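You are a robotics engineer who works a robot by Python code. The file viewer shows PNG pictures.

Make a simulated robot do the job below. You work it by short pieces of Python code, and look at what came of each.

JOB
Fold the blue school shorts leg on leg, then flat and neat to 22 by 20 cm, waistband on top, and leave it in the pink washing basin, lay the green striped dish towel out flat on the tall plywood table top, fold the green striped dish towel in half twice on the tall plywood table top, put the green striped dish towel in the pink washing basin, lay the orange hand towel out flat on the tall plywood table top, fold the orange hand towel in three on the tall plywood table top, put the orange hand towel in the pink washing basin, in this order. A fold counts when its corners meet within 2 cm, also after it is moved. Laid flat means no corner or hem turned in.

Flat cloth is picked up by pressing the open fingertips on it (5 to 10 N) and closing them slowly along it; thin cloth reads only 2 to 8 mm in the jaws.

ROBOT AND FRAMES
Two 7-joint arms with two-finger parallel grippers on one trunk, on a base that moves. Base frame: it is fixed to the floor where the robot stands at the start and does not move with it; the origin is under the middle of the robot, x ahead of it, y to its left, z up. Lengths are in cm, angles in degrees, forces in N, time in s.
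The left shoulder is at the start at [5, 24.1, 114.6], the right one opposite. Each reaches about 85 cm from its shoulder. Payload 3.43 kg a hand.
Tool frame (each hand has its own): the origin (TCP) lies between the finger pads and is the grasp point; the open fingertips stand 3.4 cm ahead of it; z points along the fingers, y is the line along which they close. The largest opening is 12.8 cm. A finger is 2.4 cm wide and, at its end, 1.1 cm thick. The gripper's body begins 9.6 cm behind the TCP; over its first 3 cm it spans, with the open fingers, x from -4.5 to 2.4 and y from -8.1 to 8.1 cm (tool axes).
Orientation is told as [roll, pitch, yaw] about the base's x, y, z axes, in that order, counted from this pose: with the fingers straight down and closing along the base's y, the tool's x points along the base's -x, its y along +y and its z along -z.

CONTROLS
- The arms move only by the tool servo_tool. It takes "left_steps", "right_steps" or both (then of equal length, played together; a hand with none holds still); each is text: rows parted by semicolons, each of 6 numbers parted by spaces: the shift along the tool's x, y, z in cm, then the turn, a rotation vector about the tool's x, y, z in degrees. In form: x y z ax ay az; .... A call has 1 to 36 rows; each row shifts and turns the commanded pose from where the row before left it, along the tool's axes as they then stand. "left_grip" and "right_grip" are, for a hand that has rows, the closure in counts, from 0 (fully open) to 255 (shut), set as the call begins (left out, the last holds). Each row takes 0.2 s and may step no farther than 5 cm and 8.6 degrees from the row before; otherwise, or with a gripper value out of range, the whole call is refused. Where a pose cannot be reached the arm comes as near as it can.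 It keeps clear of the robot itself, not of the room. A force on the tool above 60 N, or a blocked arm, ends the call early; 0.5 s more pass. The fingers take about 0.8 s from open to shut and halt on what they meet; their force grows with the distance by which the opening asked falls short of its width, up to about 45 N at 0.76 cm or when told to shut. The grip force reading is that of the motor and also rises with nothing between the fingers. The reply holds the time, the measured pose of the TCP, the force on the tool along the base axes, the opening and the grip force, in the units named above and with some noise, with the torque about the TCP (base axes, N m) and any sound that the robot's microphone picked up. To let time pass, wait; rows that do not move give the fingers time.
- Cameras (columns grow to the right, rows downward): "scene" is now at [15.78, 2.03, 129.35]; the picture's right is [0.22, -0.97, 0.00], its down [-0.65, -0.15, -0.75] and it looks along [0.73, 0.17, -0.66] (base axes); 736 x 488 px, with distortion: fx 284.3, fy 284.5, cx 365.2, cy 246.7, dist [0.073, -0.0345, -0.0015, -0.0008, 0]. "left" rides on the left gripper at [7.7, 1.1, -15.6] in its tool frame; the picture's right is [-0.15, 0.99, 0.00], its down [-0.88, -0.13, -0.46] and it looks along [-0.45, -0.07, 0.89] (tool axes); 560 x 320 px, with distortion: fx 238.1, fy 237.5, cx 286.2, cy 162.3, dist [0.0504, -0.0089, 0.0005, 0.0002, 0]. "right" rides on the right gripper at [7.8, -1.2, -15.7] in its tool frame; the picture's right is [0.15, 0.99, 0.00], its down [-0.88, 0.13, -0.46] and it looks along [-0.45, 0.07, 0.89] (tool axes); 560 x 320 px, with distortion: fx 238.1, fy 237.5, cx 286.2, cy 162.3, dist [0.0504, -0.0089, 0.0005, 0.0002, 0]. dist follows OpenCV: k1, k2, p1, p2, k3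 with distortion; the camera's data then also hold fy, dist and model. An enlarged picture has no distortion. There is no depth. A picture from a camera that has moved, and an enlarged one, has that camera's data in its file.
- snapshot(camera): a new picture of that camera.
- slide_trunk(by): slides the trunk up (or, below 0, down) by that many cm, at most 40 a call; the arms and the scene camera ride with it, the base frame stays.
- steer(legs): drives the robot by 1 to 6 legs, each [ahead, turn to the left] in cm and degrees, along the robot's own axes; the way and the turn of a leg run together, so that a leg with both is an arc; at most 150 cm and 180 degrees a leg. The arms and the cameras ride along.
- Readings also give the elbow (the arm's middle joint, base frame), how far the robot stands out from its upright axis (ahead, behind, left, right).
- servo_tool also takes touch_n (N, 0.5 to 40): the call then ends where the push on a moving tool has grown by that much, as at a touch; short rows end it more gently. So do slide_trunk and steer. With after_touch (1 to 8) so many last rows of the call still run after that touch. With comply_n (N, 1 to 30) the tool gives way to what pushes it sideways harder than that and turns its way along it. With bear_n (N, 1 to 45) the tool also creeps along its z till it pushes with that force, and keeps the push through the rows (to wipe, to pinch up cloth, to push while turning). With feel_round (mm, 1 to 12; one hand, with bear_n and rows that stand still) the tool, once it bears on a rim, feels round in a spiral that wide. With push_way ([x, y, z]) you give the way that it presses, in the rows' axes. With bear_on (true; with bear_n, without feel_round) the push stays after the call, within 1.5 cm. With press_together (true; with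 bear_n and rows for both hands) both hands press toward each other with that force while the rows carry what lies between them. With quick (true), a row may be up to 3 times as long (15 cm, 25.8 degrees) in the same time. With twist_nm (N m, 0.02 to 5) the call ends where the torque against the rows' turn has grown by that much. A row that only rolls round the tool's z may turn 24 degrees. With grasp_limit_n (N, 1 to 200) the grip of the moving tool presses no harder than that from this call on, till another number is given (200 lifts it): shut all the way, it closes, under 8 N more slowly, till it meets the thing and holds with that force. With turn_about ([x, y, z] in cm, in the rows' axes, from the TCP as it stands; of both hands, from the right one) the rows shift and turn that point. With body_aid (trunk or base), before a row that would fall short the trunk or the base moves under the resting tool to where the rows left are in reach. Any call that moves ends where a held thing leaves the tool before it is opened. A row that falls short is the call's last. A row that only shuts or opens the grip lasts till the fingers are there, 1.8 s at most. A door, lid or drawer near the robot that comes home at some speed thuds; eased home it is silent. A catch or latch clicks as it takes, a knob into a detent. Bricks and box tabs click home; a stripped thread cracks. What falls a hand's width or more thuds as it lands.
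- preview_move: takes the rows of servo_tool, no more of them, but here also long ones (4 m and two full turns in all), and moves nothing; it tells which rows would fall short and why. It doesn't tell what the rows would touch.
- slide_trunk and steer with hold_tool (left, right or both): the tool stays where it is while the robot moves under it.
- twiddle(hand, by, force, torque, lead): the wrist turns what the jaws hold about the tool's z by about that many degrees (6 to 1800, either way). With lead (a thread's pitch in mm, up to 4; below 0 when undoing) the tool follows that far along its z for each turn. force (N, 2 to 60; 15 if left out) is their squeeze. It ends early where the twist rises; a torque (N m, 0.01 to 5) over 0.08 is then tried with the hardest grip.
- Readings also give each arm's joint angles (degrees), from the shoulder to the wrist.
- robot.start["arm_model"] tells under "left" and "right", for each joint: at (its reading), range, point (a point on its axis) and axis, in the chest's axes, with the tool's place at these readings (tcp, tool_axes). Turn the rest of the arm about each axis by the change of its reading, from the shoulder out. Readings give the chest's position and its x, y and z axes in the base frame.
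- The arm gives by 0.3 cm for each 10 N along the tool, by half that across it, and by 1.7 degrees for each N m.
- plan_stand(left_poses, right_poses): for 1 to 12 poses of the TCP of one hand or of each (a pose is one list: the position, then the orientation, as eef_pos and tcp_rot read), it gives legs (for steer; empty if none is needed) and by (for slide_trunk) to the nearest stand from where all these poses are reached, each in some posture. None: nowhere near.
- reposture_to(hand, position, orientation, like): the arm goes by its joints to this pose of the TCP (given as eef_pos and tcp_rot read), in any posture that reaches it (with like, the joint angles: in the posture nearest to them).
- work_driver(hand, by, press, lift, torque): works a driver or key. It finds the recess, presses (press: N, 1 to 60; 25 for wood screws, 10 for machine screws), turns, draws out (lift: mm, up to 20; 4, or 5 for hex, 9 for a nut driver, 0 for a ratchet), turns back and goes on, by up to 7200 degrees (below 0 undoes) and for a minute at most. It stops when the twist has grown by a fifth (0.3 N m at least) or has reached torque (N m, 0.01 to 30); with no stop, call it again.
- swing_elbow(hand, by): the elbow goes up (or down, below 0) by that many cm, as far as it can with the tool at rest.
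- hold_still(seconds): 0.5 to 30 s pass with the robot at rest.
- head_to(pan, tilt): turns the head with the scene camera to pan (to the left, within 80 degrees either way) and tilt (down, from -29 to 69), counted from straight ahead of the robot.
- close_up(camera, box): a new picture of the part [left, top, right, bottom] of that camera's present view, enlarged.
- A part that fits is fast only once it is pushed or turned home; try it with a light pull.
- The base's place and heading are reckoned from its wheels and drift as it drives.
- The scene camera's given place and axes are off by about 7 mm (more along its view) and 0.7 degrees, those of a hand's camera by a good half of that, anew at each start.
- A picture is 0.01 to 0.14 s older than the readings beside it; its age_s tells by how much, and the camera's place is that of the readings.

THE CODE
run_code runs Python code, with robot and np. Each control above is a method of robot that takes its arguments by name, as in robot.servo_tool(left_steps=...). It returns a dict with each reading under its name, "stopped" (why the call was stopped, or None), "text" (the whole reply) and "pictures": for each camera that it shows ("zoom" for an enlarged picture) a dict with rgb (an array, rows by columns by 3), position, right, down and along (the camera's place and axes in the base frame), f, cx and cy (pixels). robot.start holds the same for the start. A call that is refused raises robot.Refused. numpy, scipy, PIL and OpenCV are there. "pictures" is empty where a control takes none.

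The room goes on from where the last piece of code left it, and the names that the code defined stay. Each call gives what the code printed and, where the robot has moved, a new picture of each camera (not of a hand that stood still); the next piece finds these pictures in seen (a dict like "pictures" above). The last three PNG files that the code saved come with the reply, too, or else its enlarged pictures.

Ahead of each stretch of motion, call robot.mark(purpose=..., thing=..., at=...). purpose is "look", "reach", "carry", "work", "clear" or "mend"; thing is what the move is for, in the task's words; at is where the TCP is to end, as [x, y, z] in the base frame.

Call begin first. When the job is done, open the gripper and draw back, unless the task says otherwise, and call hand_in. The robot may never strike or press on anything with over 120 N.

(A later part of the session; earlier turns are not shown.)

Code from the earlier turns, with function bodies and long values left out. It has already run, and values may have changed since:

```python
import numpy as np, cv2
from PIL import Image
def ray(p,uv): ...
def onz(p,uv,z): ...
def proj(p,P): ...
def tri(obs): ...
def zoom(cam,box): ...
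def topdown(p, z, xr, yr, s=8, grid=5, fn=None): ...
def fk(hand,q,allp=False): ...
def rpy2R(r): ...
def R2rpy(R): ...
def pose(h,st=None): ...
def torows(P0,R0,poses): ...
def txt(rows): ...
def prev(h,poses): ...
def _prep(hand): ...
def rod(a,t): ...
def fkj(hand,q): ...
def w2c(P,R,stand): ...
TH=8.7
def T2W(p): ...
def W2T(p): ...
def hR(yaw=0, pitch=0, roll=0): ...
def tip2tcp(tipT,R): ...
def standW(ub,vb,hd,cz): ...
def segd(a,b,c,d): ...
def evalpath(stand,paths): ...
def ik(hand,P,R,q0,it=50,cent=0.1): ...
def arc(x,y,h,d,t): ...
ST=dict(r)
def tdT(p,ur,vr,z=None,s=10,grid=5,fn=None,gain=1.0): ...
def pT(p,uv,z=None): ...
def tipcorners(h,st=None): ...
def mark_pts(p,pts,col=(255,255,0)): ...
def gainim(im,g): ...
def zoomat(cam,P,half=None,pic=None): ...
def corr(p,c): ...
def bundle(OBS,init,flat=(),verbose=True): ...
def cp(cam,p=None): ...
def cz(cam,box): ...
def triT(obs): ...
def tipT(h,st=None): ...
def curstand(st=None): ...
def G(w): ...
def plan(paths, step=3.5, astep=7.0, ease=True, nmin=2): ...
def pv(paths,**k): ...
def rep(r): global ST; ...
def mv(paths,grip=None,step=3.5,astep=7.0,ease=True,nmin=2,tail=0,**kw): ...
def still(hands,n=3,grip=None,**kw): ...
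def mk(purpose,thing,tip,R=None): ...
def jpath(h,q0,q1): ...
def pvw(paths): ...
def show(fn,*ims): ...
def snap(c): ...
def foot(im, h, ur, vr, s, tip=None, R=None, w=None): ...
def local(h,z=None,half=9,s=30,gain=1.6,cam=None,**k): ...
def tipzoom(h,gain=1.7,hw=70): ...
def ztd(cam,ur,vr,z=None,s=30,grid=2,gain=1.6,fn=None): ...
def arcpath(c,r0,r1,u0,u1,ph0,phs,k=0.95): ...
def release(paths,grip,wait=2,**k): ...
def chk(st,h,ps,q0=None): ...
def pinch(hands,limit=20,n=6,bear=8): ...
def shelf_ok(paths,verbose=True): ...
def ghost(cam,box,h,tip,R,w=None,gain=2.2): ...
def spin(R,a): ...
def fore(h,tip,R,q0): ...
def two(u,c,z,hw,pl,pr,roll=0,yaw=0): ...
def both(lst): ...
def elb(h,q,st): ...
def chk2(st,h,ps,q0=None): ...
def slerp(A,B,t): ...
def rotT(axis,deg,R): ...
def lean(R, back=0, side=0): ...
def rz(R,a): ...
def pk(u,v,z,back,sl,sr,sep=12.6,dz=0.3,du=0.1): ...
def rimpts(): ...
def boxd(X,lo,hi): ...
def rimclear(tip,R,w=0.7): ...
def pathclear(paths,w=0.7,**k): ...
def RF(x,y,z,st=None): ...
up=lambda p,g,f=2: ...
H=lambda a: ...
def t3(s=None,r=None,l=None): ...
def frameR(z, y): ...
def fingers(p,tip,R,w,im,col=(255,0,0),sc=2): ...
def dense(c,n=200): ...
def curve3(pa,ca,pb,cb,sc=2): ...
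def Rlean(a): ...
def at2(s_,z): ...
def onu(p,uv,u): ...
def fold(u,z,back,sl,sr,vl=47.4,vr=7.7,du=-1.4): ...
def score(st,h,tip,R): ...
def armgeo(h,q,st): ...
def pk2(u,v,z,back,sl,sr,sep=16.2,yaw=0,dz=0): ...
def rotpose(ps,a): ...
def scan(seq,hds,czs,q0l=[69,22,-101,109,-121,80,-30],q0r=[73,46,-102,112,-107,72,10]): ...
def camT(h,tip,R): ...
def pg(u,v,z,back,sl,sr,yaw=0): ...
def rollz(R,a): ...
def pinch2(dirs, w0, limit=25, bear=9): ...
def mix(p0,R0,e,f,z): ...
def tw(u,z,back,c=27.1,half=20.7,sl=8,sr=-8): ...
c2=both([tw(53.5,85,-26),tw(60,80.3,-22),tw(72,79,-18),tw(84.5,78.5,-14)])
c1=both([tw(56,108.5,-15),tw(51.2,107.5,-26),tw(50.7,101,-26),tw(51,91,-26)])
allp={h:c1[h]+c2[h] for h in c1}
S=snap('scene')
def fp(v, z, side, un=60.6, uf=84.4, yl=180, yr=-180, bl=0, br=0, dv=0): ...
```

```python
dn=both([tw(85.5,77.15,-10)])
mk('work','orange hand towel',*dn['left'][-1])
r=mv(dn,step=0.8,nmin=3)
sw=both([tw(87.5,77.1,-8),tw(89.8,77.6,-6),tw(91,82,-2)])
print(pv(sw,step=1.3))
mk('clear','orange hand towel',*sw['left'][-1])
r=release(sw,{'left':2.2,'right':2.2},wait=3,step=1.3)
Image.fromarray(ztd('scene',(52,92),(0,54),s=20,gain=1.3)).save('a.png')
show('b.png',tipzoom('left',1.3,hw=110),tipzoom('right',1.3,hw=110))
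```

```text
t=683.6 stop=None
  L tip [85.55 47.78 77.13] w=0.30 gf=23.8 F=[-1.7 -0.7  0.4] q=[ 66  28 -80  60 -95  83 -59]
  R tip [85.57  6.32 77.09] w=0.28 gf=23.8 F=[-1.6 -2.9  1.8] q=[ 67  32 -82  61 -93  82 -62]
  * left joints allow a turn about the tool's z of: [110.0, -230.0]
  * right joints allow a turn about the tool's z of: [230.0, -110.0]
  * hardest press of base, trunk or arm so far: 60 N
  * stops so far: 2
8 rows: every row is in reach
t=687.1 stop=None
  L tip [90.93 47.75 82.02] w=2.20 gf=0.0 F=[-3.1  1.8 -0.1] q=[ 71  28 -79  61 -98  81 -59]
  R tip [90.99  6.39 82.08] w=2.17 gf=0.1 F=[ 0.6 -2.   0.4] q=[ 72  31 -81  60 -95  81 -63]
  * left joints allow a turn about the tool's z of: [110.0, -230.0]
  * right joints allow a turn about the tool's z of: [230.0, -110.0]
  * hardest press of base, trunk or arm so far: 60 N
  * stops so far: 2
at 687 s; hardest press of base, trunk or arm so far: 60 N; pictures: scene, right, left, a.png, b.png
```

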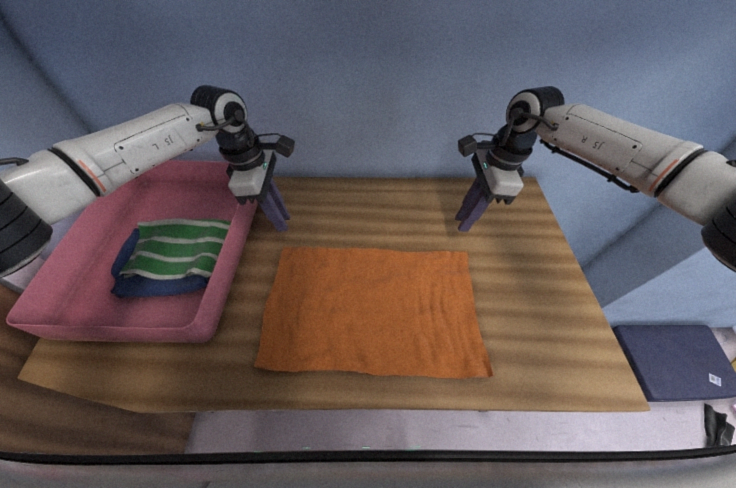

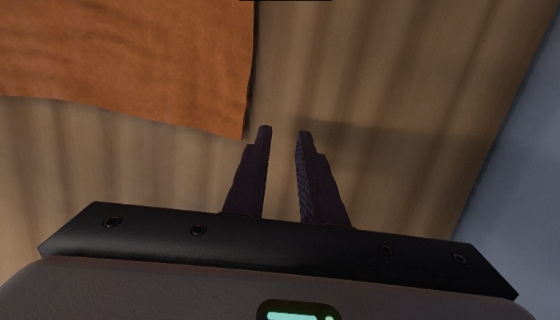

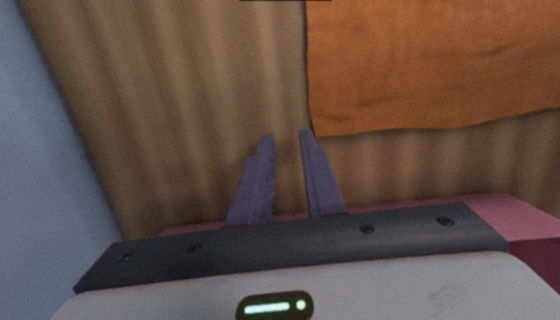

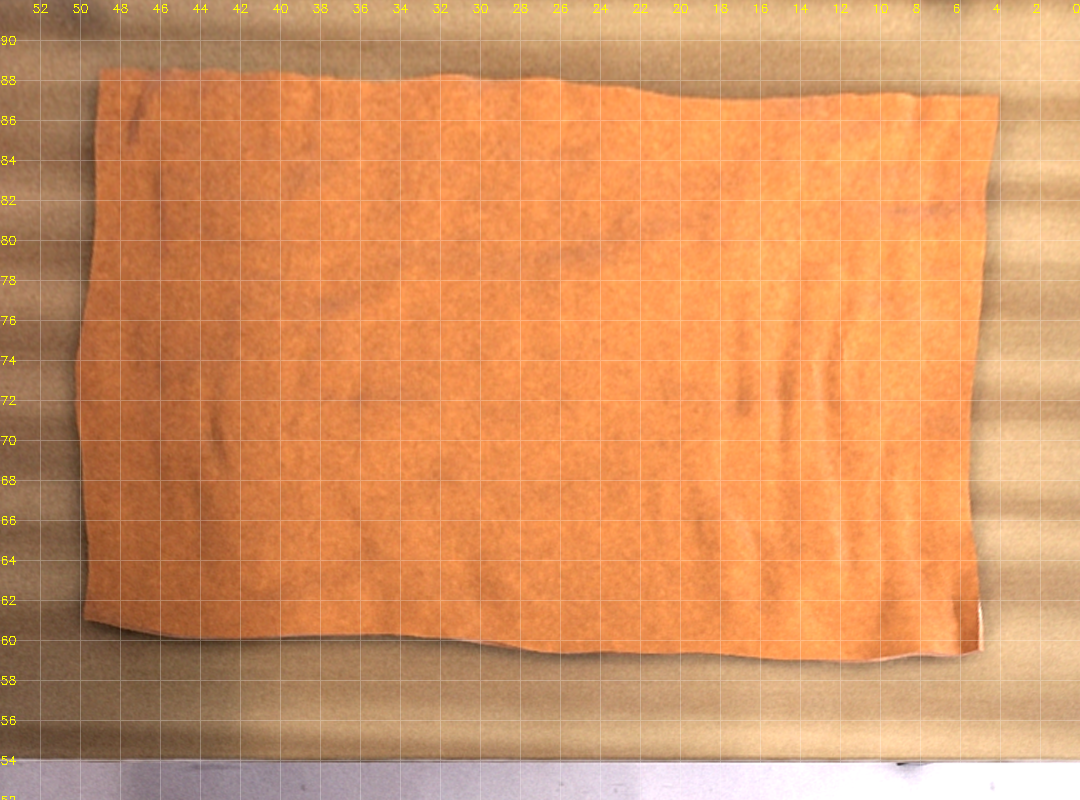

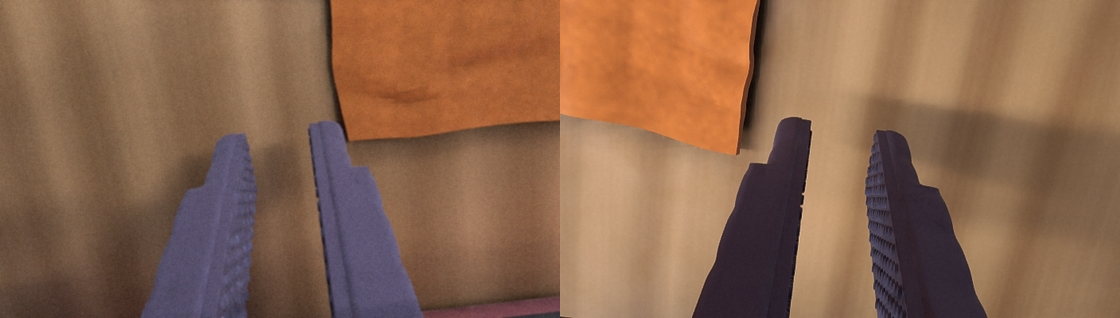

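```python
Za=cz('scene',[462,350,512,385]);Zb=cz('scene',[240,345,300,385])
Image.fromarray(gainim(Za['rgb'],1.2)).save('a.png');Image.fromarray(gainim(Zb['rgb'],1.2)).save('b.png')
Rr=snap('right');L=snap('left');print(proj(Rr,T2W([59.5,5,76.3])),proj(L,T2W([60.5,49.6,76.3])))
Zc=cz('left',[500,70,560,130]);Zd=cz('right',[0,60,80,120]);show('c.png',gainim(Zc['rgb'],1.3),gainim(Zd['rgb'],1.3))
```

```text
[[-23.54129647  94.11508225]] [[580.60916783 103.30113179]]
at 687 s; hardest press of base, trunk or arm so far: 60 N; pictures: a.png, b.png, c.png
```

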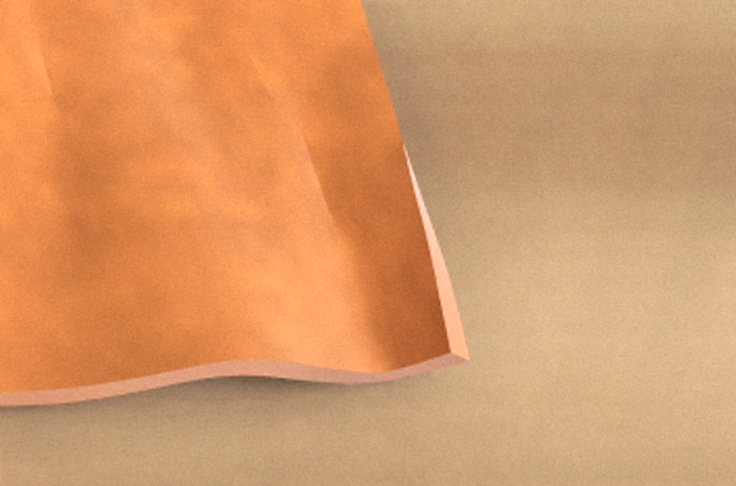

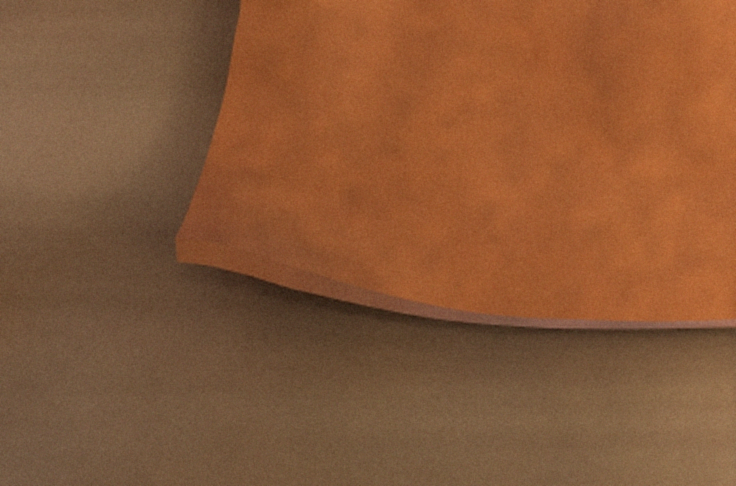

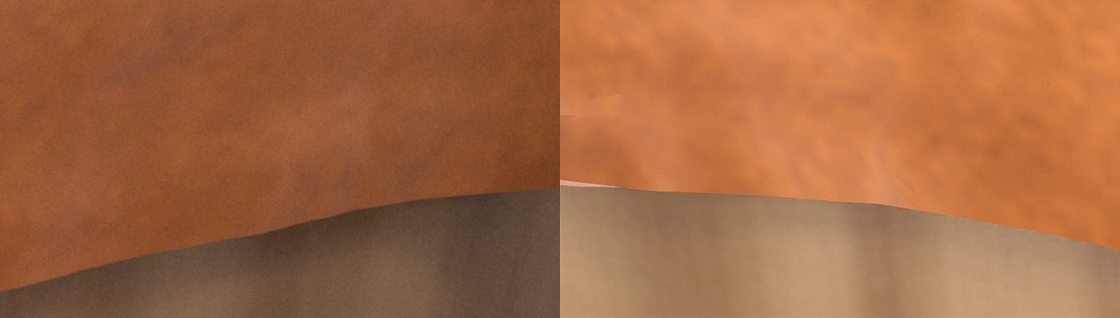

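```python
def fp(v,z,side,un=61.0,uf=85.7,yl=0,yr=-180,bl=0,br=0,dv=-0.8,sr=None):
    return ((un,v,z),lean(hR(yl),bl,side)),((uf,v+dv,z),lean(hR(yr),br,side if sr is None else sr))
seq1=[fp(6,76.2,-4),fp(9,84,3,br=3),fp(20,89,8,br=8),fp(30,83,12,br=12,sr=8),fp(33.5,77.5,15,br=14,sr=8)]
scan(seq1,[-8,-11],[120.8,117],ST['left_joint angles'],ST['right_joint angles'])
```

```text
heading -8 chest 120.8
   l [61.   6.  76.2] err 0.3/1.2 [  55  -23  -90   64 -124   91  -84] elbow [ 62.  35. 105.] wrist [ 61.   4. 103.]
   l [61.  9. 84.] err 0.0/0.0 [  77  -13  -97   88 -104   82  -70] elbow [ 69.  39. 114.] wrist [ 61.  10. 111.]
   l [61. 20. 89.] err 0.0/0.0 [  88   10  -98  119 -100   76  -62] elbow [ 73.  51. 119.] wrist [ 61.  24. 116.]
   l [61. 30. 83.] err 0.0/0.0 [  75   35 -103  134 -118   73  -69] elbow [ 69.  64. 113.] wrist [ 61.  36. 109.]
   l [61.  33.5 77.5] err 0.0/0.0 [  59   46  -99  133 -130   68  -80] elbow [ 64.  70. 109.] wrist [ 61.  40. 104.]
   r [85.7  5.2 76.2] err 0.0/0.0 [  70   25  -88   65 -101   74   32] elbow [ 60. -11. 111.] wrist [ 86.   3. 103.]
   r [85.7  8.2 84. ] err 0.0/0.0 [  82   23  -96   76 -100   80   47] elbow [ 62. -10. 116.] wrist [ 84.  10. 111.]
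   r [85.7 19.2 89. ] err 0.0/0.0 [  91    6 -101   75  -97   83   62] elbow [ 66.  -2. 121.] wrist [ 82.  23. 115.]
   r [85.7 29.2 83. ] err 0.0/0.0 [  81  -10 -101   60 -108   80   68] elbow [ 66.   8. 116.] wrist [ 80.  33. 109.]
   r [85.7 32.7 77.5] err 0.0/0.0 [  72  -19 -100   48 -117   76   66] elbow [ 64.  12. 111.] wrist [ 79.  36. 103.]
heading -8 chest 117
   l [61.   6.  76.2] err 0.3/1.0 [  62  -23  -90   68 -118   94  -81] elbow [ 64.  35. 104.] wrist [ 61.   4. 103.]
   l [61.  9. 84.] err 0.0/0.0 [ 84 -13 -96  90 -97  82 -69] elbow [ 70.  39. 114.] wrist [ 61.  10. 111.]
   l [61. 20. 89.] err 0.0/0.0 [ 95  10 -96 120 -92  76 -62] elbow [ 73.  51. 119.] wrist [ 61.  24. 116.]
   l [61. 30. 83.] err 0.0/0.0 [  83   34 -101  137 -110   73  -68] elbow [ 70.  64. 113.] wrist [ 61.  36. 109.]
   l [61.  33.5 77.5] err 0.0/0.0 [  66   47 -100  137 -124   70  -78] elbow [ 65.  70. 108.] wrist [ 61.  40. 104.]
   r [85.7  5.2 76.2] err 0.0/0.0 [ 74  27 -88  69 -98  77  34] elbow [ 60. -12. 109.] wrist [ 86.   3. 103.]
   r [85.7  8.2 84. ] err 0.0/0.0 [ 87  24 -96  78 -95  82  47] elbow [ 62. -11. 115.] wrist [ 84.  10. 111.]
   r [85.7 19.2 89. ] err 0.0/0.0 [  96    7 -102   76  -92   84   62] elbow [ 65.  -2. 120.] wrist [ 82.  23. 115.]
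   r [85.7 29.2 83. ] err 0.0/0.0 [  86  -10 -101   63 -103   82   68] elbow [ 66.   7. 115.] wrist [ 80.  33. 109.]
   r [85.7 32.7 77.5] err 0.0/0.0 [  77  -17 -100   53 -113   79   68] elbow [ 65.  11. 110.] wrist [ 79.  36. 103.]
heading -11 chest 120.8
   l [61.   6.  76.2] err 0.0/0.0 [  65  -22  -99   65 -111   85  -79] elbow [ 65.  33. 108.] wrist [ 61.   4. 103.]
   l [61.  9. 84.] err 0.0/0.0 [  79  -10  -99   90 -102   81  -67] elbow [ 71.  39. 115.] wrist [ 61.  10. 111.]
   l [61. 20. 89.] err 0.0/0.0 [  88   13  -99  121 -100   76  -60] elbow [ 74.  51. 120.] wrist [ 61.  24. 116.]
   l [61. 30. 83.] err 0.0/0.0 [  74   38 -103  136 -120   73  -67] elbow [ 70.  64. 113.] wrist [ 61.  36. 109.]
   l [61.  33.5 77.5] err 0.0/0.0 [  57   49  -99  135 -132   68  -79] elbow [ 65.  70. 109.] wrist [ 61.  40. 104.]
   r [85.7  5.2 76.2] err 0.0/0.0 [  70   20  -88   60 -100   74   30] elbow [ 60. -10. 111.] wrist [ 86.   3. 103.]
   r [85.7  8.2 84. ] err 0.0/0.0 [ 82  18 -96  72 -99  80  44] elbow [ 62.  -9. 116.] wrist [ 84.  10. 111.]
   r [85.7 19.2 89. ] err 0.0/0.0 [  90    2 -101   71  -97   83   60] elbow [ 64.  -1. 121.] wrist [ 82.  23. 115.]
   r [85.7 29.2 83. ] err 0.0/0.0 [  80  -15 -100   56 -109   80   64] elbow [ 64.   8. 115.] wrist [ 80.  33. 109.]
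   r [85.7 32.7 77.5] err 0.0/0.1 [  66  -23  -91   42 -128   79   60] elbow [ 61.  13. 109.] wrist [ 79.  36. 103.]
heading -11 chest 117
   l [61.   6.  76.2] err 0.0/0.0 [  71  -22  -99   69 -105   87  -76] elbow [ 66.  33. 108.] wrist [ 61.   4. 103.]
   l [61.  9. 84.] err 0.0/0.0 [ 86 -10 -97  92 -96  81 -66] elbow [ 71.  39. 114.] wrist [ 61.  10. 111.]
   l [61. 20. 89.] err 0.0/0.0 [ 95  13 -97 122 -93  76 -60] elbow [ 74.  51. 120.] wrist [ 61.  24. 116.]
   l [61. 30. 83.] err 0.0/0.0 [  82   38 -102  139 -112   73  -65] elbow [ 71.  64. 113.] wrist [ 61.  36. 109.]
   l [61.  33.5 77.5] err 0.0/0.0 [  65   50  -99  139 -126   70  -76] elbow [ 66.  70. 107.] wrist [ 61.  40. 104.]
   r [85.7  5.2 76.2] err 0.0/0.0 [ 74  22 -89  64 -98  77  32] elbow [ 60. -11. 109.] wrist [ 86.   3. 103.]
   r [85.7  8.2 84. ] err 0.0/0.0 [ 87  19 -97  74 -95  82  45] elbow [ 62. -10. 115.] wrist [ 84.  10. 111.]
   r [85.7 19.2 89. ] err 0.0/0.0 [  96    2 -101   72  -92   84   59] elbow [ 64.  -1. 120.] wrist [ 82.  23. 115.]
   r [85.7 29.2 83. ] err 0.0/0.0 [  85  -14 -100   59 -104   82   65] elbow [ 65.   8. 114.] wrist [ 80.  33. 109.]
   r [85.7 32.7 77.5] err 0.0/0.0 [  76  -22  -99   48 -114   79   64] elbow [ 63.  12. 110.] wrist [ 79.  36. 103.]
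at 687 s; hardest press of base, trunk or arm so far: 60 N; pictures: none, as the robot has not moved
```

```python
mk('reach','orange hand towel',(61,6,79.5),hR(0))
r=rep(robot.steer(legs=[[0,-10.5]]))
print(curstand()[2]-TH)
hl,hr=fp(6.0,79.6,-3,sr=-5)
Lc,Rc_=pose('left')[1],pose('right')[1]
pp={'left':[((76,27,86),slerp(Lc,hl[1],0.5)),((62.5,9,84),slerp(Lc,hl[1],0.95)),hl],'right':[((86,0,84),slerp(Rc_,hr[1],0.5)),((85.8,4.5,82.5),slerp(Rc_,hr[1],0.95)),hr]}
print(pv(pp,step=4,astep=8));print(shelf_ok(pp))
full={h:pp[h]+both([fp(6,76.1,-3,sr=-5)]+seq1[1:])[h] for h in pp}
print(pv(full))
Image.fromarray(ztd('scene',(52,92),(0,54),s=20,gain=1.3)).save('a.png')
```

```text
t=688.3 stop=None
  L tip [93.48 36.87 81.97] w=2.20 gf=0.1 F=[-0.2  1.6 -0.4] q=[ 71  28 -79  61 -98  81 -59]
  R tip [85.85 -3.85 82.07] w=2.17 gf=0.2 F=[-0.4 -1.1  0.1] q=[ 72  31 -81  60 -95  81 -63]
  * hardest press of base, trunk or arm so far: 60 N
  * stops so far: 2
-10.528029165699465
14 rows: left hand would fall short: row 13, 14 (row 13: the arm would meet the robot's body; short by 1.5 cm and 1.0 degrees; no clear posture reaches the last pose from here; it does with the tool turned by [-15.0, -2.0, 0.0] degrees about the base axes; with body_aid the robot looks for a place from which the rows are in reach)
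highest point under the shelf: 122.0
True
27 rows: left hand would fall short: row 14, 15 (row 14: the arm would meet the robot's body; short by 2.4 cm and 2.0 degrees; another posture of the arm reaches the last pose; with body_aid the robot looks for a place from which the rows are in reach)
right hand would fall short: row 26, 27 (row 26: the arm would meet the robot's body; short by 2.2 cm and 1.0 degrees; no clear posture reaches the last pose from here; it does with the base 10.0 cm ahead and 0.0 to the left and the trunk moved by -15.0; it does with the tool turned by [14.0, 2.0, 4.0] degrees about the base axes; with body_aid the robot looks for a place from which the rows are in reach)
at 688 s; hardest press of base, trunk or arm so far: 60 N; pictures: scene, right, left, a.png
```

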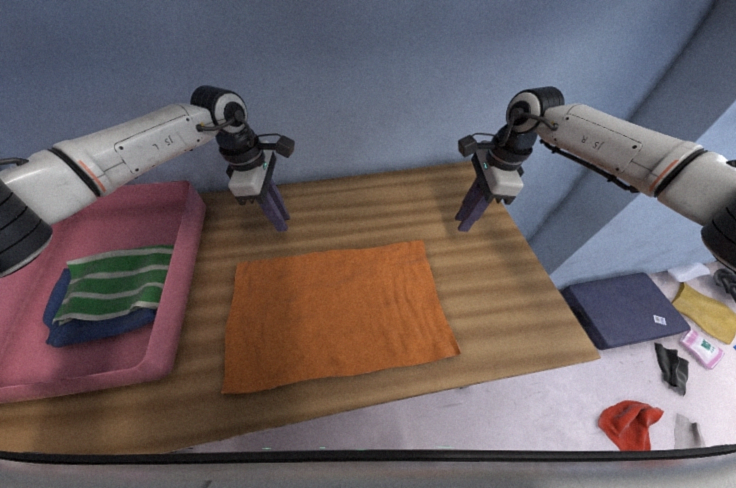

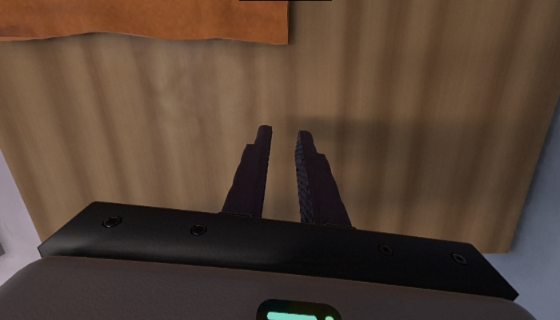

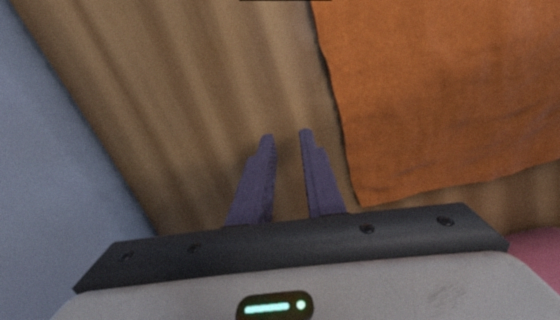

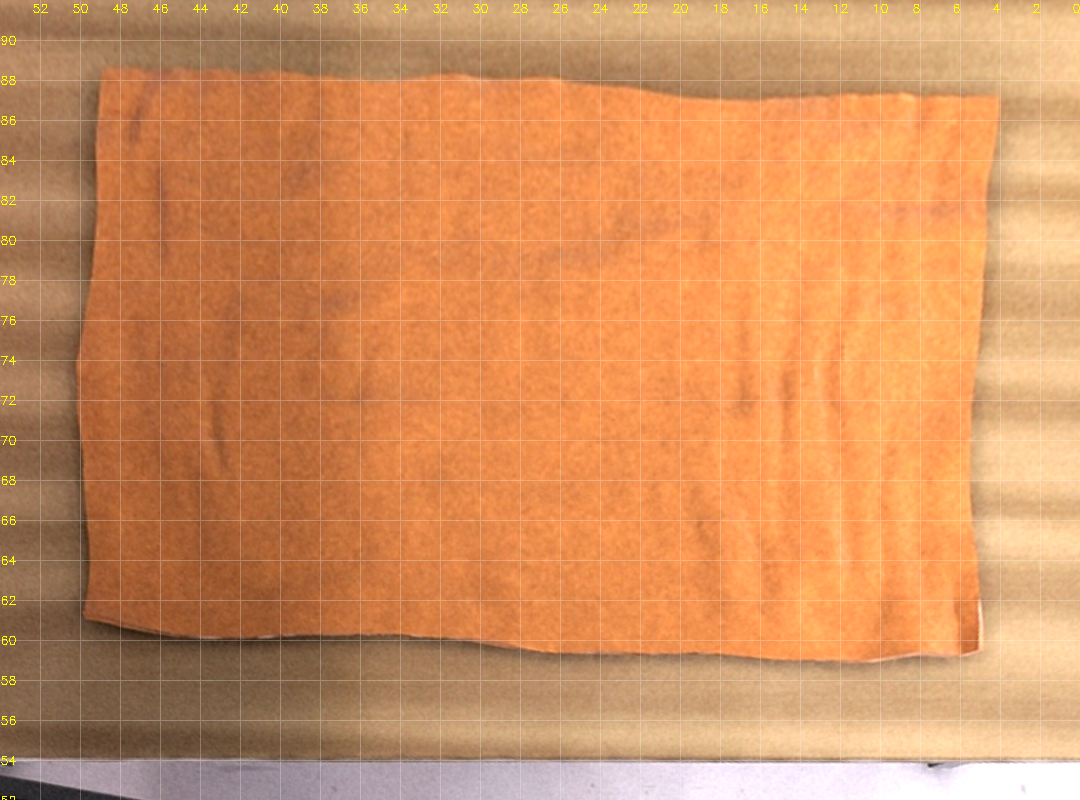

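```python
def P6(ps): return [list(map(float,np.r_[tip2tcp(t,R_),R2rpy(R_)].round(2))) for t,R_ in ps]
def ps_(seq):
    b=both(seq);r=robot.plan_stand(left_poses=P6(b['left']),right_poses=P6(b['right']));return {k:r[k] for k in r if k in('legs','by')} if r else None, (r['text'][:300] if r else '')
print(ps_([fp(6,76.1,-3,sr=-5)]))
print(ps_([fp(6,76.1,-3,sr=-5),fp(33.5,77.3,10,br=14,sr=-10)]))
print(ps_([fp(6,76.1,-3,sr=-5),fp(33.5,77.3,10,br=14,sr=8)]))
print(ps_([fp(6,76.1,0,sr=-5),fp(33.5,77.3,10,br=20,sr=-15)]))
# the other way round: right hand near, left hand far
def fq(v,z,side,sl=None,bl=0,un=61,uf=85.7,dv=-0.8):
    return ((uf,v+dv,z),lean(hR(180),bl,side if sl is None else sl)),((un,v,z),lean(hR(0),0,side))
print(ps_([fq(6,76.1,-4),fq(33.5,77.3,-10,sl=10,bl=10)]))
print(ps_([fq(6,76.1,-4,bl=10),fq(33.5,77.3,-10,sl=10,bl=10)]))
```

```text
({'legs': [[0.0, -63.4], [16.77, 0.0], [0.0, 63.4]], 'by': -10.0}, 'legs: [[0.0, -63.4], [16.77, 0.0], [0.0, 63.4]]\nby: -10.0')
({'legs': [[0.0, -90.0], [15.0, 0.0], [0.0, 105.0]], 'by': -20.0}, 'legs: [[0.0, -90.0], [15.0, 0.0], [0.0, 105.0]]\nby: -20.0')
({'legs': None, 'by': None}, 'legs: None\nby: None')
({'legs': [[0.0, -90.0], [15.0, 0.0], [0.0, 105.0]], 'by': -20.0}, 'legs: [[0.0, -90.0], [15.0, 0.0], [0.0, 105.0]]\nby: -20.0')
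({'legs': None, 'by': None}, 'legs: None\nby: None')
({'legs': [[0.0, -15.0]], 'by': -10.0}, 'legs: [[0.0, -15.0]]\nby: -10.0')
at 688 s; hardest press of base, trunk or arm so far: 60 N; pictures: scene
```

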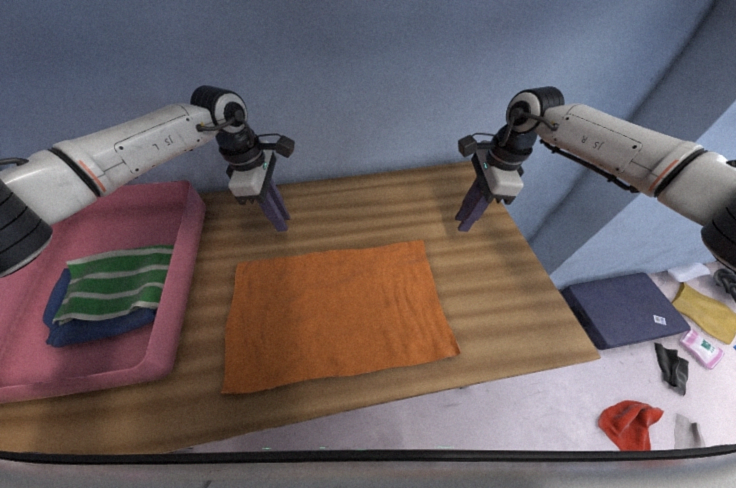

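```python
import re
def pvh(seq,hd,czz,short=True):
    h0=curstand()[2]-TH;dz=curstand()[3]-czz
    s2=[tuple((np.array(rotpose(p_,h0-hd)[0])+[0,0,dz],rotpose(p_,h0-hd)[1]) for p_ in pr2) for pr2 in seq]
    b=both(s2);rows={}
    for h in b:
        rows[h]=torows(*pose(h),[(tip2tcp(t,R_),R_) for t,R_ in b[h]])
    try:t=robot.preview_move(**{h+'_steps':txt(r_) for h,r_ in rows.items()})['text']
    except robot.Refused as e:return 'REFUSED '+str(e)
    return re.sub(r'; (no clear|another|with body|it does|no posture)[^\n]*','',t).replace('\n',' | ') if short else t
def arcq(f,**k):
    return [f(6,86,0,**k),f(6,76.0,-4,**k),f(9,84,0,**k),f(20,89,0,**k)]
for hd in (-20,-25,-30):
    for czz in (120.8,112):
        seq=[fq(6,84,-4,bl=8),fq(6,76,-4,bl=8),fq(9,84,0,bl=8),fq(20,89,0,sl=8,bl=4),fq(30,83,0,sl=12),fq(33.5,77.2,0,sl=15)]
        print('B',hd,czz,pvh(seq,hd,czz))
for hd in (-10.5,-14,-18):
    for czz in (120.8,110,103):
        seq=[fp(6,84,-2,sr=-5),fp(6,76,-2,sr=-5),fp(9,84,3,br=3),fp(20,89,8,br=8,sr=0),fp(30,83,12,br=12,sr=-5),fp(33.5,77.2,15,br=14,sr=-8)]
        print('A',hd,czz,pvh(seq,hd,czz))
```

```text
B -20 120.8 left hand would fall short: row 2 (row 2: the arm would meet the robot's body; short by 4.6 cm and 0.0 degrees
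B -20 112 every row is in reach
B -25 120.8 right hand would fall short: row 6 (row 6: the arm would meet the robot's body; short by 1.8 cm and 0.0 degrees
B -25 112 right hand would fall short: row 6 (row 6: the arm would meet the robot's body; short by 1.3 cm and 0.0 degrees
B -30 120.8 right hand would fall short: row 6 (row 6: the arm would meet the robot's body; short by 5.9 cm and 0.0 degrees
B -30 112 right hand would fall short: row 6 (row 6: the arm would meet the robot's body; short by 5.6 cm and 0.0 degrees
A -10.5 120.8 left hand would fall short: row 1, 2 (row 1: the arm would meet the robot's body; short by 1.7 cm and 3.0 degrees
A -10.5 110 left hand would fall short: row 1, 2, 6 (row 1: the arm would meet the robot's body; short by 1.5 cm and 2.0 degrees; the last pose is in reach with the trunk moved by -15.0 cm
A -10.5 103 left hand would fall short: row 1, 2, 6 (row 1: the arm would meet the robot's body; short by 1.6 cm and 2.0 degrees; the last pose is in reach with the trunk moved by -10.0 cm
A -14 120.8 left hand would fall short: row 2 (row 2: the arm would meet the robot's body; short by 2.8 cm and 0.0 degrees
A -14 110 left hand would fall short: row 6 (row 6: joint 4 at its end (1 is at the shoulder); short by 6.7 cm and 3.0 degrees; the last pose is in reach with the trunk moved by -25.0 cm
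A -14 103 left hand would fall short: row 6 (row 6: joint 4 at its end (1 is at the shoulder); short by 5.4 cm and 3.0 degrees; the last pose is in reach with the trunk moved by -20.0 cm
A -18 120.8 right hand would fall short: row 6 (row 6: the arm would meet the robot's body; short by 2.1 cm and 1.0 degrees; the last pose is in reach with the trunk moved by -5.0 cm
A -18 110 left hand would fall short: row 5, 6 (row 5: joint 4 at its end (1 is at the shoulder); short by 2.1 cm and 1.0 degrees; the last pose is in reach with the trunk moved by -25.0 cm
A -18 103 left hand would fall short: row 5, 6 (row 5: joint 4 at its end (1 is at the shoulder); short by 0.8 cm and 0.0 degrees; the last pose is in reach with the trunk moved by -20.0 cm
at 688 s; hardest press of base, trunk or arm so far: 60 N; pictures: scene
```

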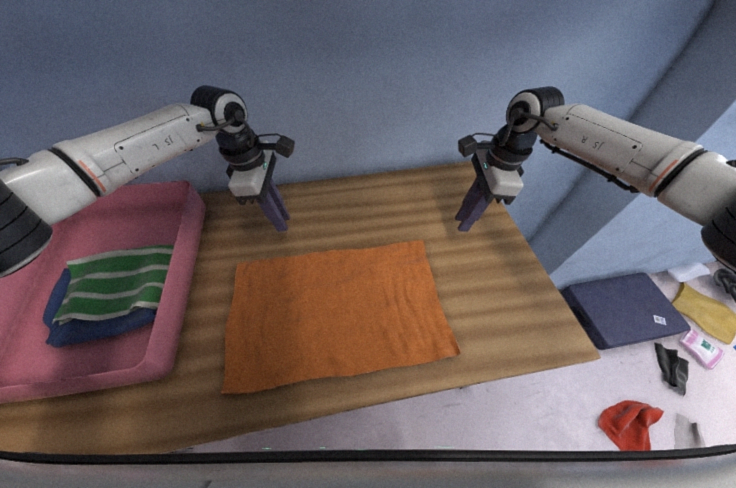

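```python
for hd in (-21,-23):
    for czz in (113,110):
      for bl in (3,6):
        seq=[fq(6,84,-4,bl=bl),fq(6,75.9,-4,bl=bl),fq(9,84,0,bl=bl),fq(20,89,0,sl=8,bl=3),fq(30,83,0,sl=12),fq(33.5,77.0,0,sl=12),fq(37,77.2,-6,sl=12)]
        print('B',hd,czz,bl,pvh(seq,hd,czz))
def f2(v,z,sl,sr,br=0,un=62.1,uf=86.8,dv=-0.6,yl=0):
    return ((un,v,z),lean(hR(yl),0,sl)),((uf,v+dv,z),lean(hR(-180),br,sr))
for hd in (14,17,20):
    for br in (4,8):
        seq=[f2(48.6,84,4,4,br),f2(48.6,75.9,4,4,br),f2(45,84,0,0,br),f2(35,89,0,-8,4),f2(25,83,0,-12),f2(21.5,77.6,0,-12),f2(18,77.8,6,-12)]
        print('F2',hd,br,pvh(seq,hd,111))
```

```text
B -21 113 3 every row is in reach
B -21 113 6 every row is in reach
B -21 110 3 every row is in reach
B -21 110 6 every row is in reach
B -23 113 3 right hand would fall short: row 7 (row 7: the arm would meet the robot's body; short by 1.7 cm and 3.0 degrees
B -23 113 6 right hand would fall short: row 7 (row 7: the arm would meet the robot's body; short by 1.7 cm and 3.0 degrees
B -23 110 3 right hand would fall short: row 7 (row 7: the arm would meet the robot's body; short by 1.6 cm and 3.0 degrees
B -23 110 6 right hand would fall short: row 7 (row 7: the arm would meet the robot's body; short by 1.6 cm and 3.0 degrees
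F2 14 4 every row is in reach
F2 14 8 every row is in reach
F2 17 4 every row is in reach
F2 17 8 every row is in reach
F2 20 4 left hand would fall short: row 6, 7 (row 6: the arm would meet the robot's body; short by 1.5 cm and 0.0 degrees
F2 20 8 left hand would fall short: row 6, 7 (row 6: the arm would meet the robot's body; short by 1.5 cm and 0.0 degrees
at 688 s; hardest press of base, trunk or arm so far: 60 N; pictures: scene
```

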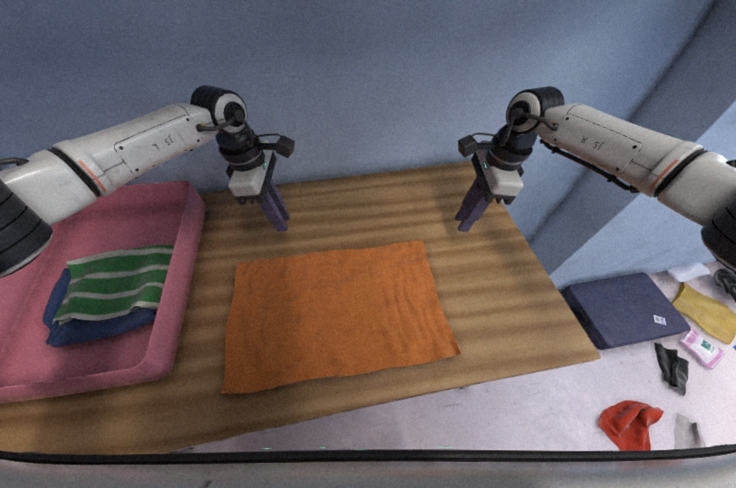

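```python
mk('reach','orange hand towel',(61,6,79.7),hR(0))
r=rep(robot.steer(legs=[[0,-10]]))
print(curstand()[2]-TH,curstand()[3])
hl,hr=fq(6.0,79.7+9.3,-4,bl=3,uf=85.6)
Lc,Rc_=pose('left')[1],pose('right')[1]
pp={'left':[((89,15,87),slerp(Lc,hl[1],0.5)),hl],'right':[((69,-3,87),slerp(Rc_,hr[1],0.5)),hr]}
t=pv(pp,step=3.5,astep=8);print(t);ok=shelf_ok(pp)
if ok and 'every row' in t:
    r=mv(pp,grip={'left':3.2,'right':3.2},step=3.5,astep=8)
    r=rep(robot.slide_trunk(by=-9.3))
    print(curstand())
    show('a.png',local('left',half=6,s=45,gain=1.3),local('right',half=6,s=45,gain=1.3))
```

```text
t=689.5 stop=None
  L tip [93.99 26.34 81.96] w=2.20 gf=0.0 F=[-1.1  1.1 -0.3] q=[ 71  28 -79  61 -98  81 -59]
  R tip [ 79.41 -12.44  82.07] w=2.17 gf=0.0 F=[-2.1 -2.2  1. ] q=[ 72  31 -81  60 -95  81 -63]
  * hardest press of base, trunk or arm so far: 60 N
  * stops so far: 2
-20.529052415303163 120.99
15 rows: every row is in reach
highest point under the shelf: 125.0
t=692.9 stop=None
  L tip [85.59  5.14 88.98] w=3.20 gf=0.1 F=[ 0.2  1.  -1.9] q=[  81  -15  -79   32 -110   92   67]
  R tip [61.01  5.98 89.03] w=3.17 gf=0.2 F=[-1.5 -3.8  1.5] q=[  76   41  -85  125  -99   89 -117]
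  * left joints allow a turn about the tool's z of: [240.0, -100.0]
  * right joints allow a turn about the tool's z of: [290.0, -50.0]
  * hardest press of base, trunk or arm so far: 60 N
  * stops so far: 2
t=694.6 stop=None
  L tip [85.54  5.15 79.78] w=3.20 gf=0.1 F=[-1.   1.6 -0.7] q=[  80  -15  -77   32 -113   93   66]
  R tip [61.    5.94 79.81] w=3.17 gf=0.0 F=[-1.5 -1.7  1.2] q=[  76   41  -86  125  -99   88 -117]
  * hardest press of base, trunk or arm so far: 60 N
  * stops so far: 2
(28.82, 33.44, np.float64(-11.841442982809138), 111.72)
at 695 s; hardest press of base, trunk or arm so far: 60 N; pictures: scene, right, left, a.png
```

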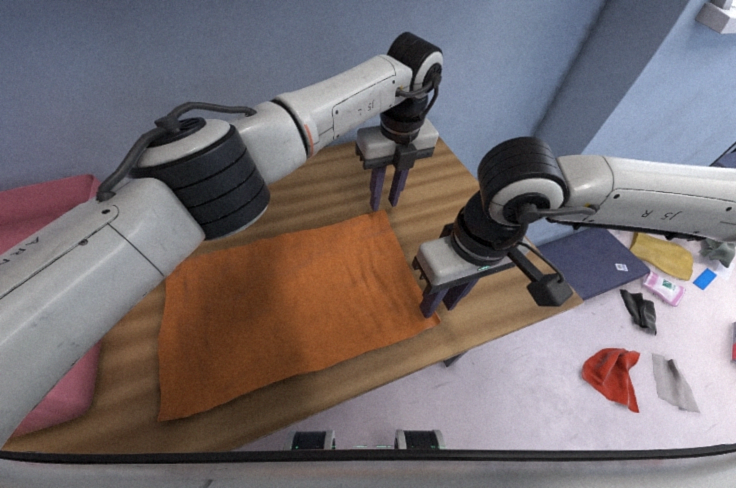

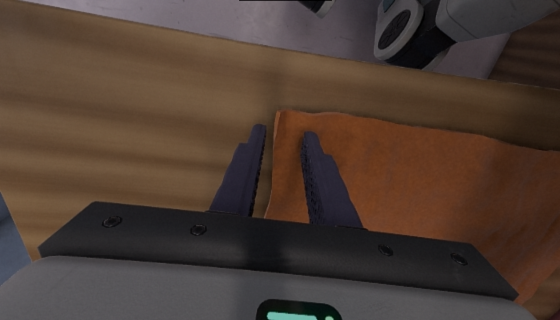

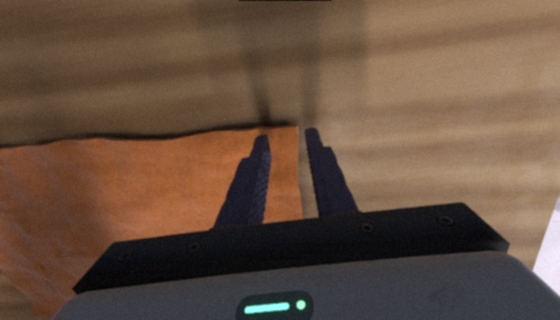

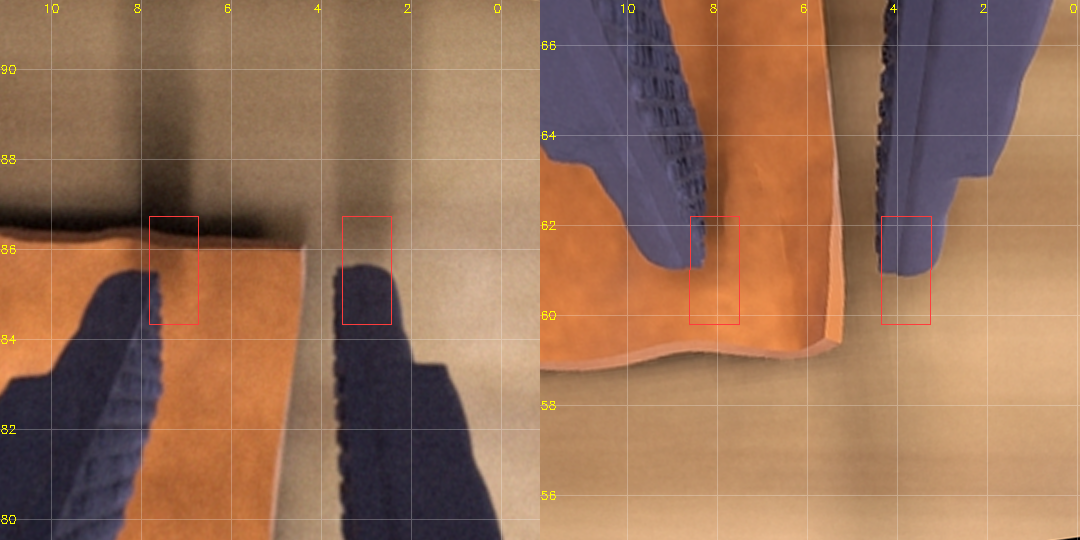

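```python
Za=cz('scene',[360,190,405,225]);Zl=cz('left',[260,105,340,150]);Zb=cz('scene',[410,295,460,335]);Zr=cz('right',[245,90,325,135])
show('a.png',gainim(Za['rgb'],1.2),gainim(Zl['rgb'],1.2));show('b.png',gainim(Zb['rgb'],1.2),gainim(Zr['rgb'],1.2))
Image.fromarray(ztd('scene',(52,92),(0,54),s=20,gain=1.3)).save('c.png')
```

```text
at 695 s; hardest press of base, trunk or arm so far: 60 N; pictures: a.png, b.png, c.png
```

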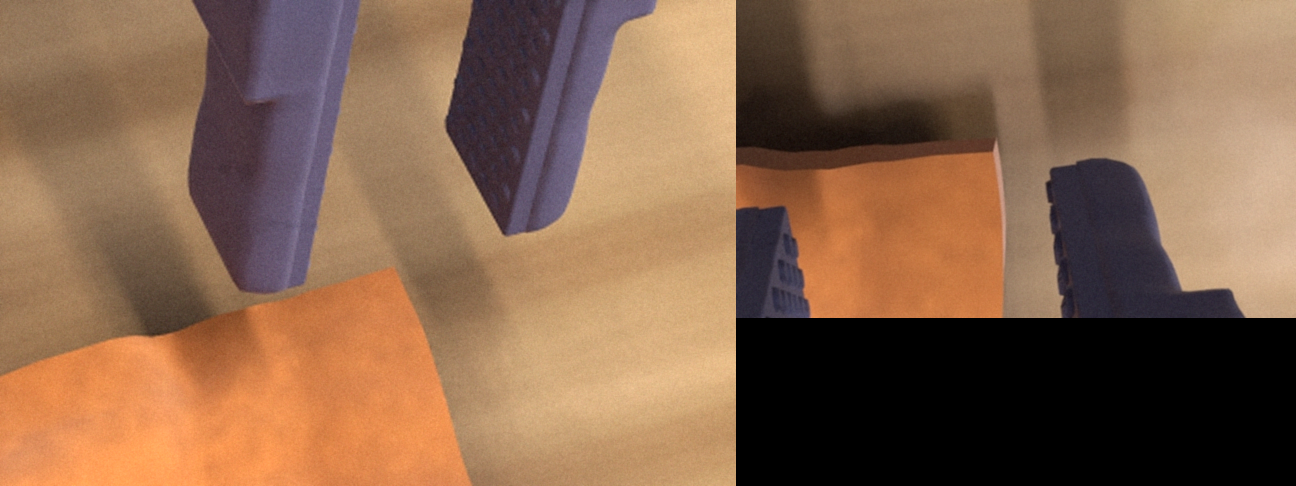

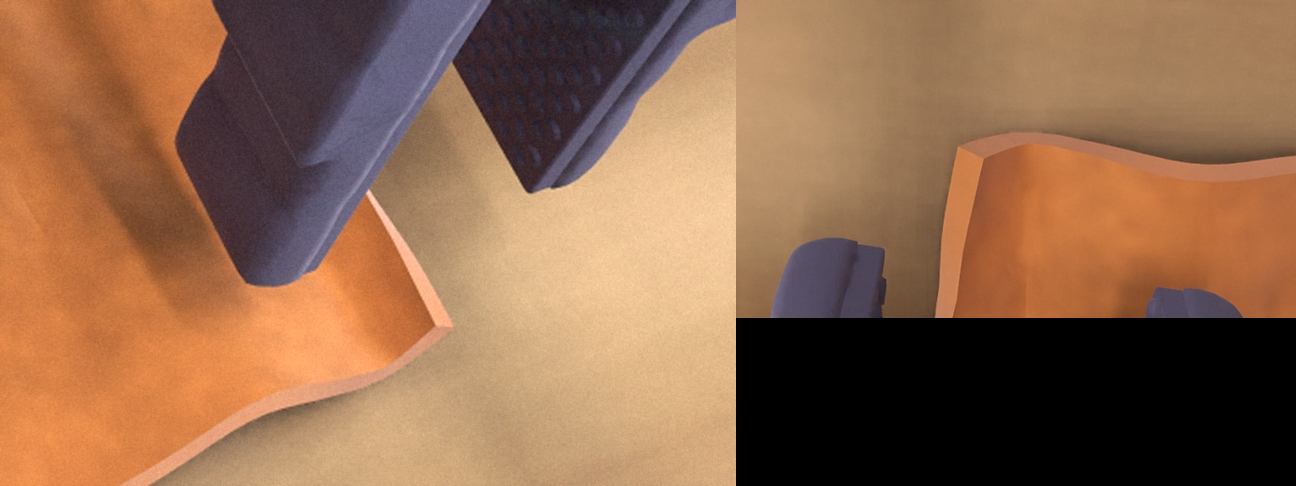

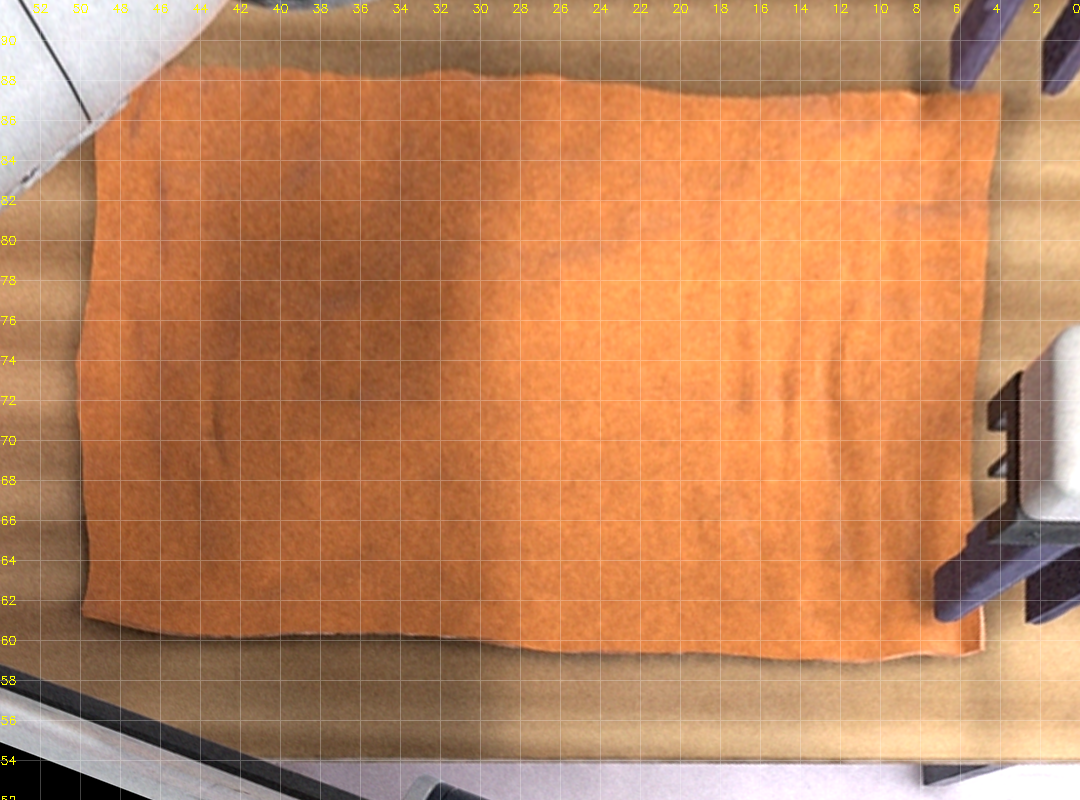

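```python
print(triT([(Za,(396,268)),(Zl,(992-736,152))]))
print(triT([(Zb,(439,327)),(Zr,(983-736,157))]))
print(tipT('left'),tipT('right'))
```

```text
(array([86.22,  4.37, 77.37]), array([0.01, 0.01]))
(array([59.12,  5.51, 77.62]), array([0., 0.]))
[85.54  5.15 79.78] [61.    5.94 79.81]
at 695 s; hardest press of base, trunk or arm so far: 60 N; pictures: none, as the robot has not moved
```

```python
RLg,RRg=hl[1],hr[1]
mk('reach','orange hand towel',(60.7,6.1,76.2),RRg)
r=mv({'left':[((84.85,5.45,78),RLg),((84.8,5.45,75.8),RLg)],'right':[((60.75,6.05,78),RRg),((60.7,6.05,75.8),RRg)]},step=0.8,touch_n=6)
r=pinch2({'left':-1,'right':1},3.2,limit=20)
show('a.png',tipzoom('left',1.3),tipzoom('right',1.3))
```

```text
t=697.0 stop=stopped in row 7 (left hand): the force on the tool changed by as much as was asked; the commanded pose now lies on the row's line, as far along as the tool got
  L tip [84.84  5.46 76.3 ] w=3.20 gf=0.4 F=[1.  2.6 1.9] q=[  77  -14  -78   34 -114   90   68]
  R tip [60.7   6.09 76.33] w=3.17 gf=0.0 F=[-1.9 -1.1  1.8] q=[  72   41  -89  124 -105   85 -117]
  * left joints allow a turn about the tool's z of: [240.0, -100.0]
  * right joints allow a turn about the tool's z of: [300.0, -50.0]
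  * hardest press of base, trunk or arm so far: 60 N
  * stops so far: 2
  * stopped in row 7 (left hand): the force on the tool changed by as much as was asked; the commanded pose now lies on the row's line, as far along as the tool got
t=697.9 stop=None
  L tip [84.85  5.45 76.24] w=3.20 gf=0.0 F=[ 0.5  3.8 10.3] q=[  76  -14  -78   34 -114   90   68]
  R tip [60.71  6.1  76.21] w=3.15 gf=0.1 F=[-0.9 -3.8  6.4] q=[  72   41  -89  124 -105   85 -118]
  * left joints allow a turn about the tool's z of: [240.0, -100.0]
  * right joints allow a turn about the tool's z of: [300.0, -50.0]
  * hardest press of base, trunk or arm so far: 60 N
  * stops so far: 2
t=703.0 stop=None
  L tip [84.75  6.8  76.3 ] w=0.80 gf=6.9 F=[-0.4 -2.5  8.4] q=[  76   -9  -79   43 -114   91   71]
  R tip [60.83  7.62 76.28] w=1.07 gf=4.6 F=[ 1.4 -4.1  6.4] q=[  72   38  -89  124 -106   86 -115]
  * left joints allow a turn about the tool's z of: [240.0, -100.0]
  * right joints allow a turn about the tool's z of: [300.0, -60.0]
  * hardest press of base, trunk or arm so far: 60 N
  * stops so far: 2
t=704.6 stop=None
  L tip [84.77  6.97 76.32] w=0.33 gf=20.0 F=[-1.3  1.4 10.3] q=[  76   -9  -79   42 -114   91   71]
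  R tip [60.84  7.78 76.34] w=0.30 gf=18.8 F=[ 0.1 -0.6  7.2] q=[  72   39  -89  124 -106   85 -115]
  * left joints allow a turn about the tool's z of: [240.0, -100.0]
  * right joints allow a turn about the tool's z of: [300.0, -60.0]
  * hardest press of base, trunk or arm so far: 60 N
  * stops so far: 2
at 705 s; hardest press of base, trunk or arm so far: 60 N; pictures: scene, right, left, a.png
```

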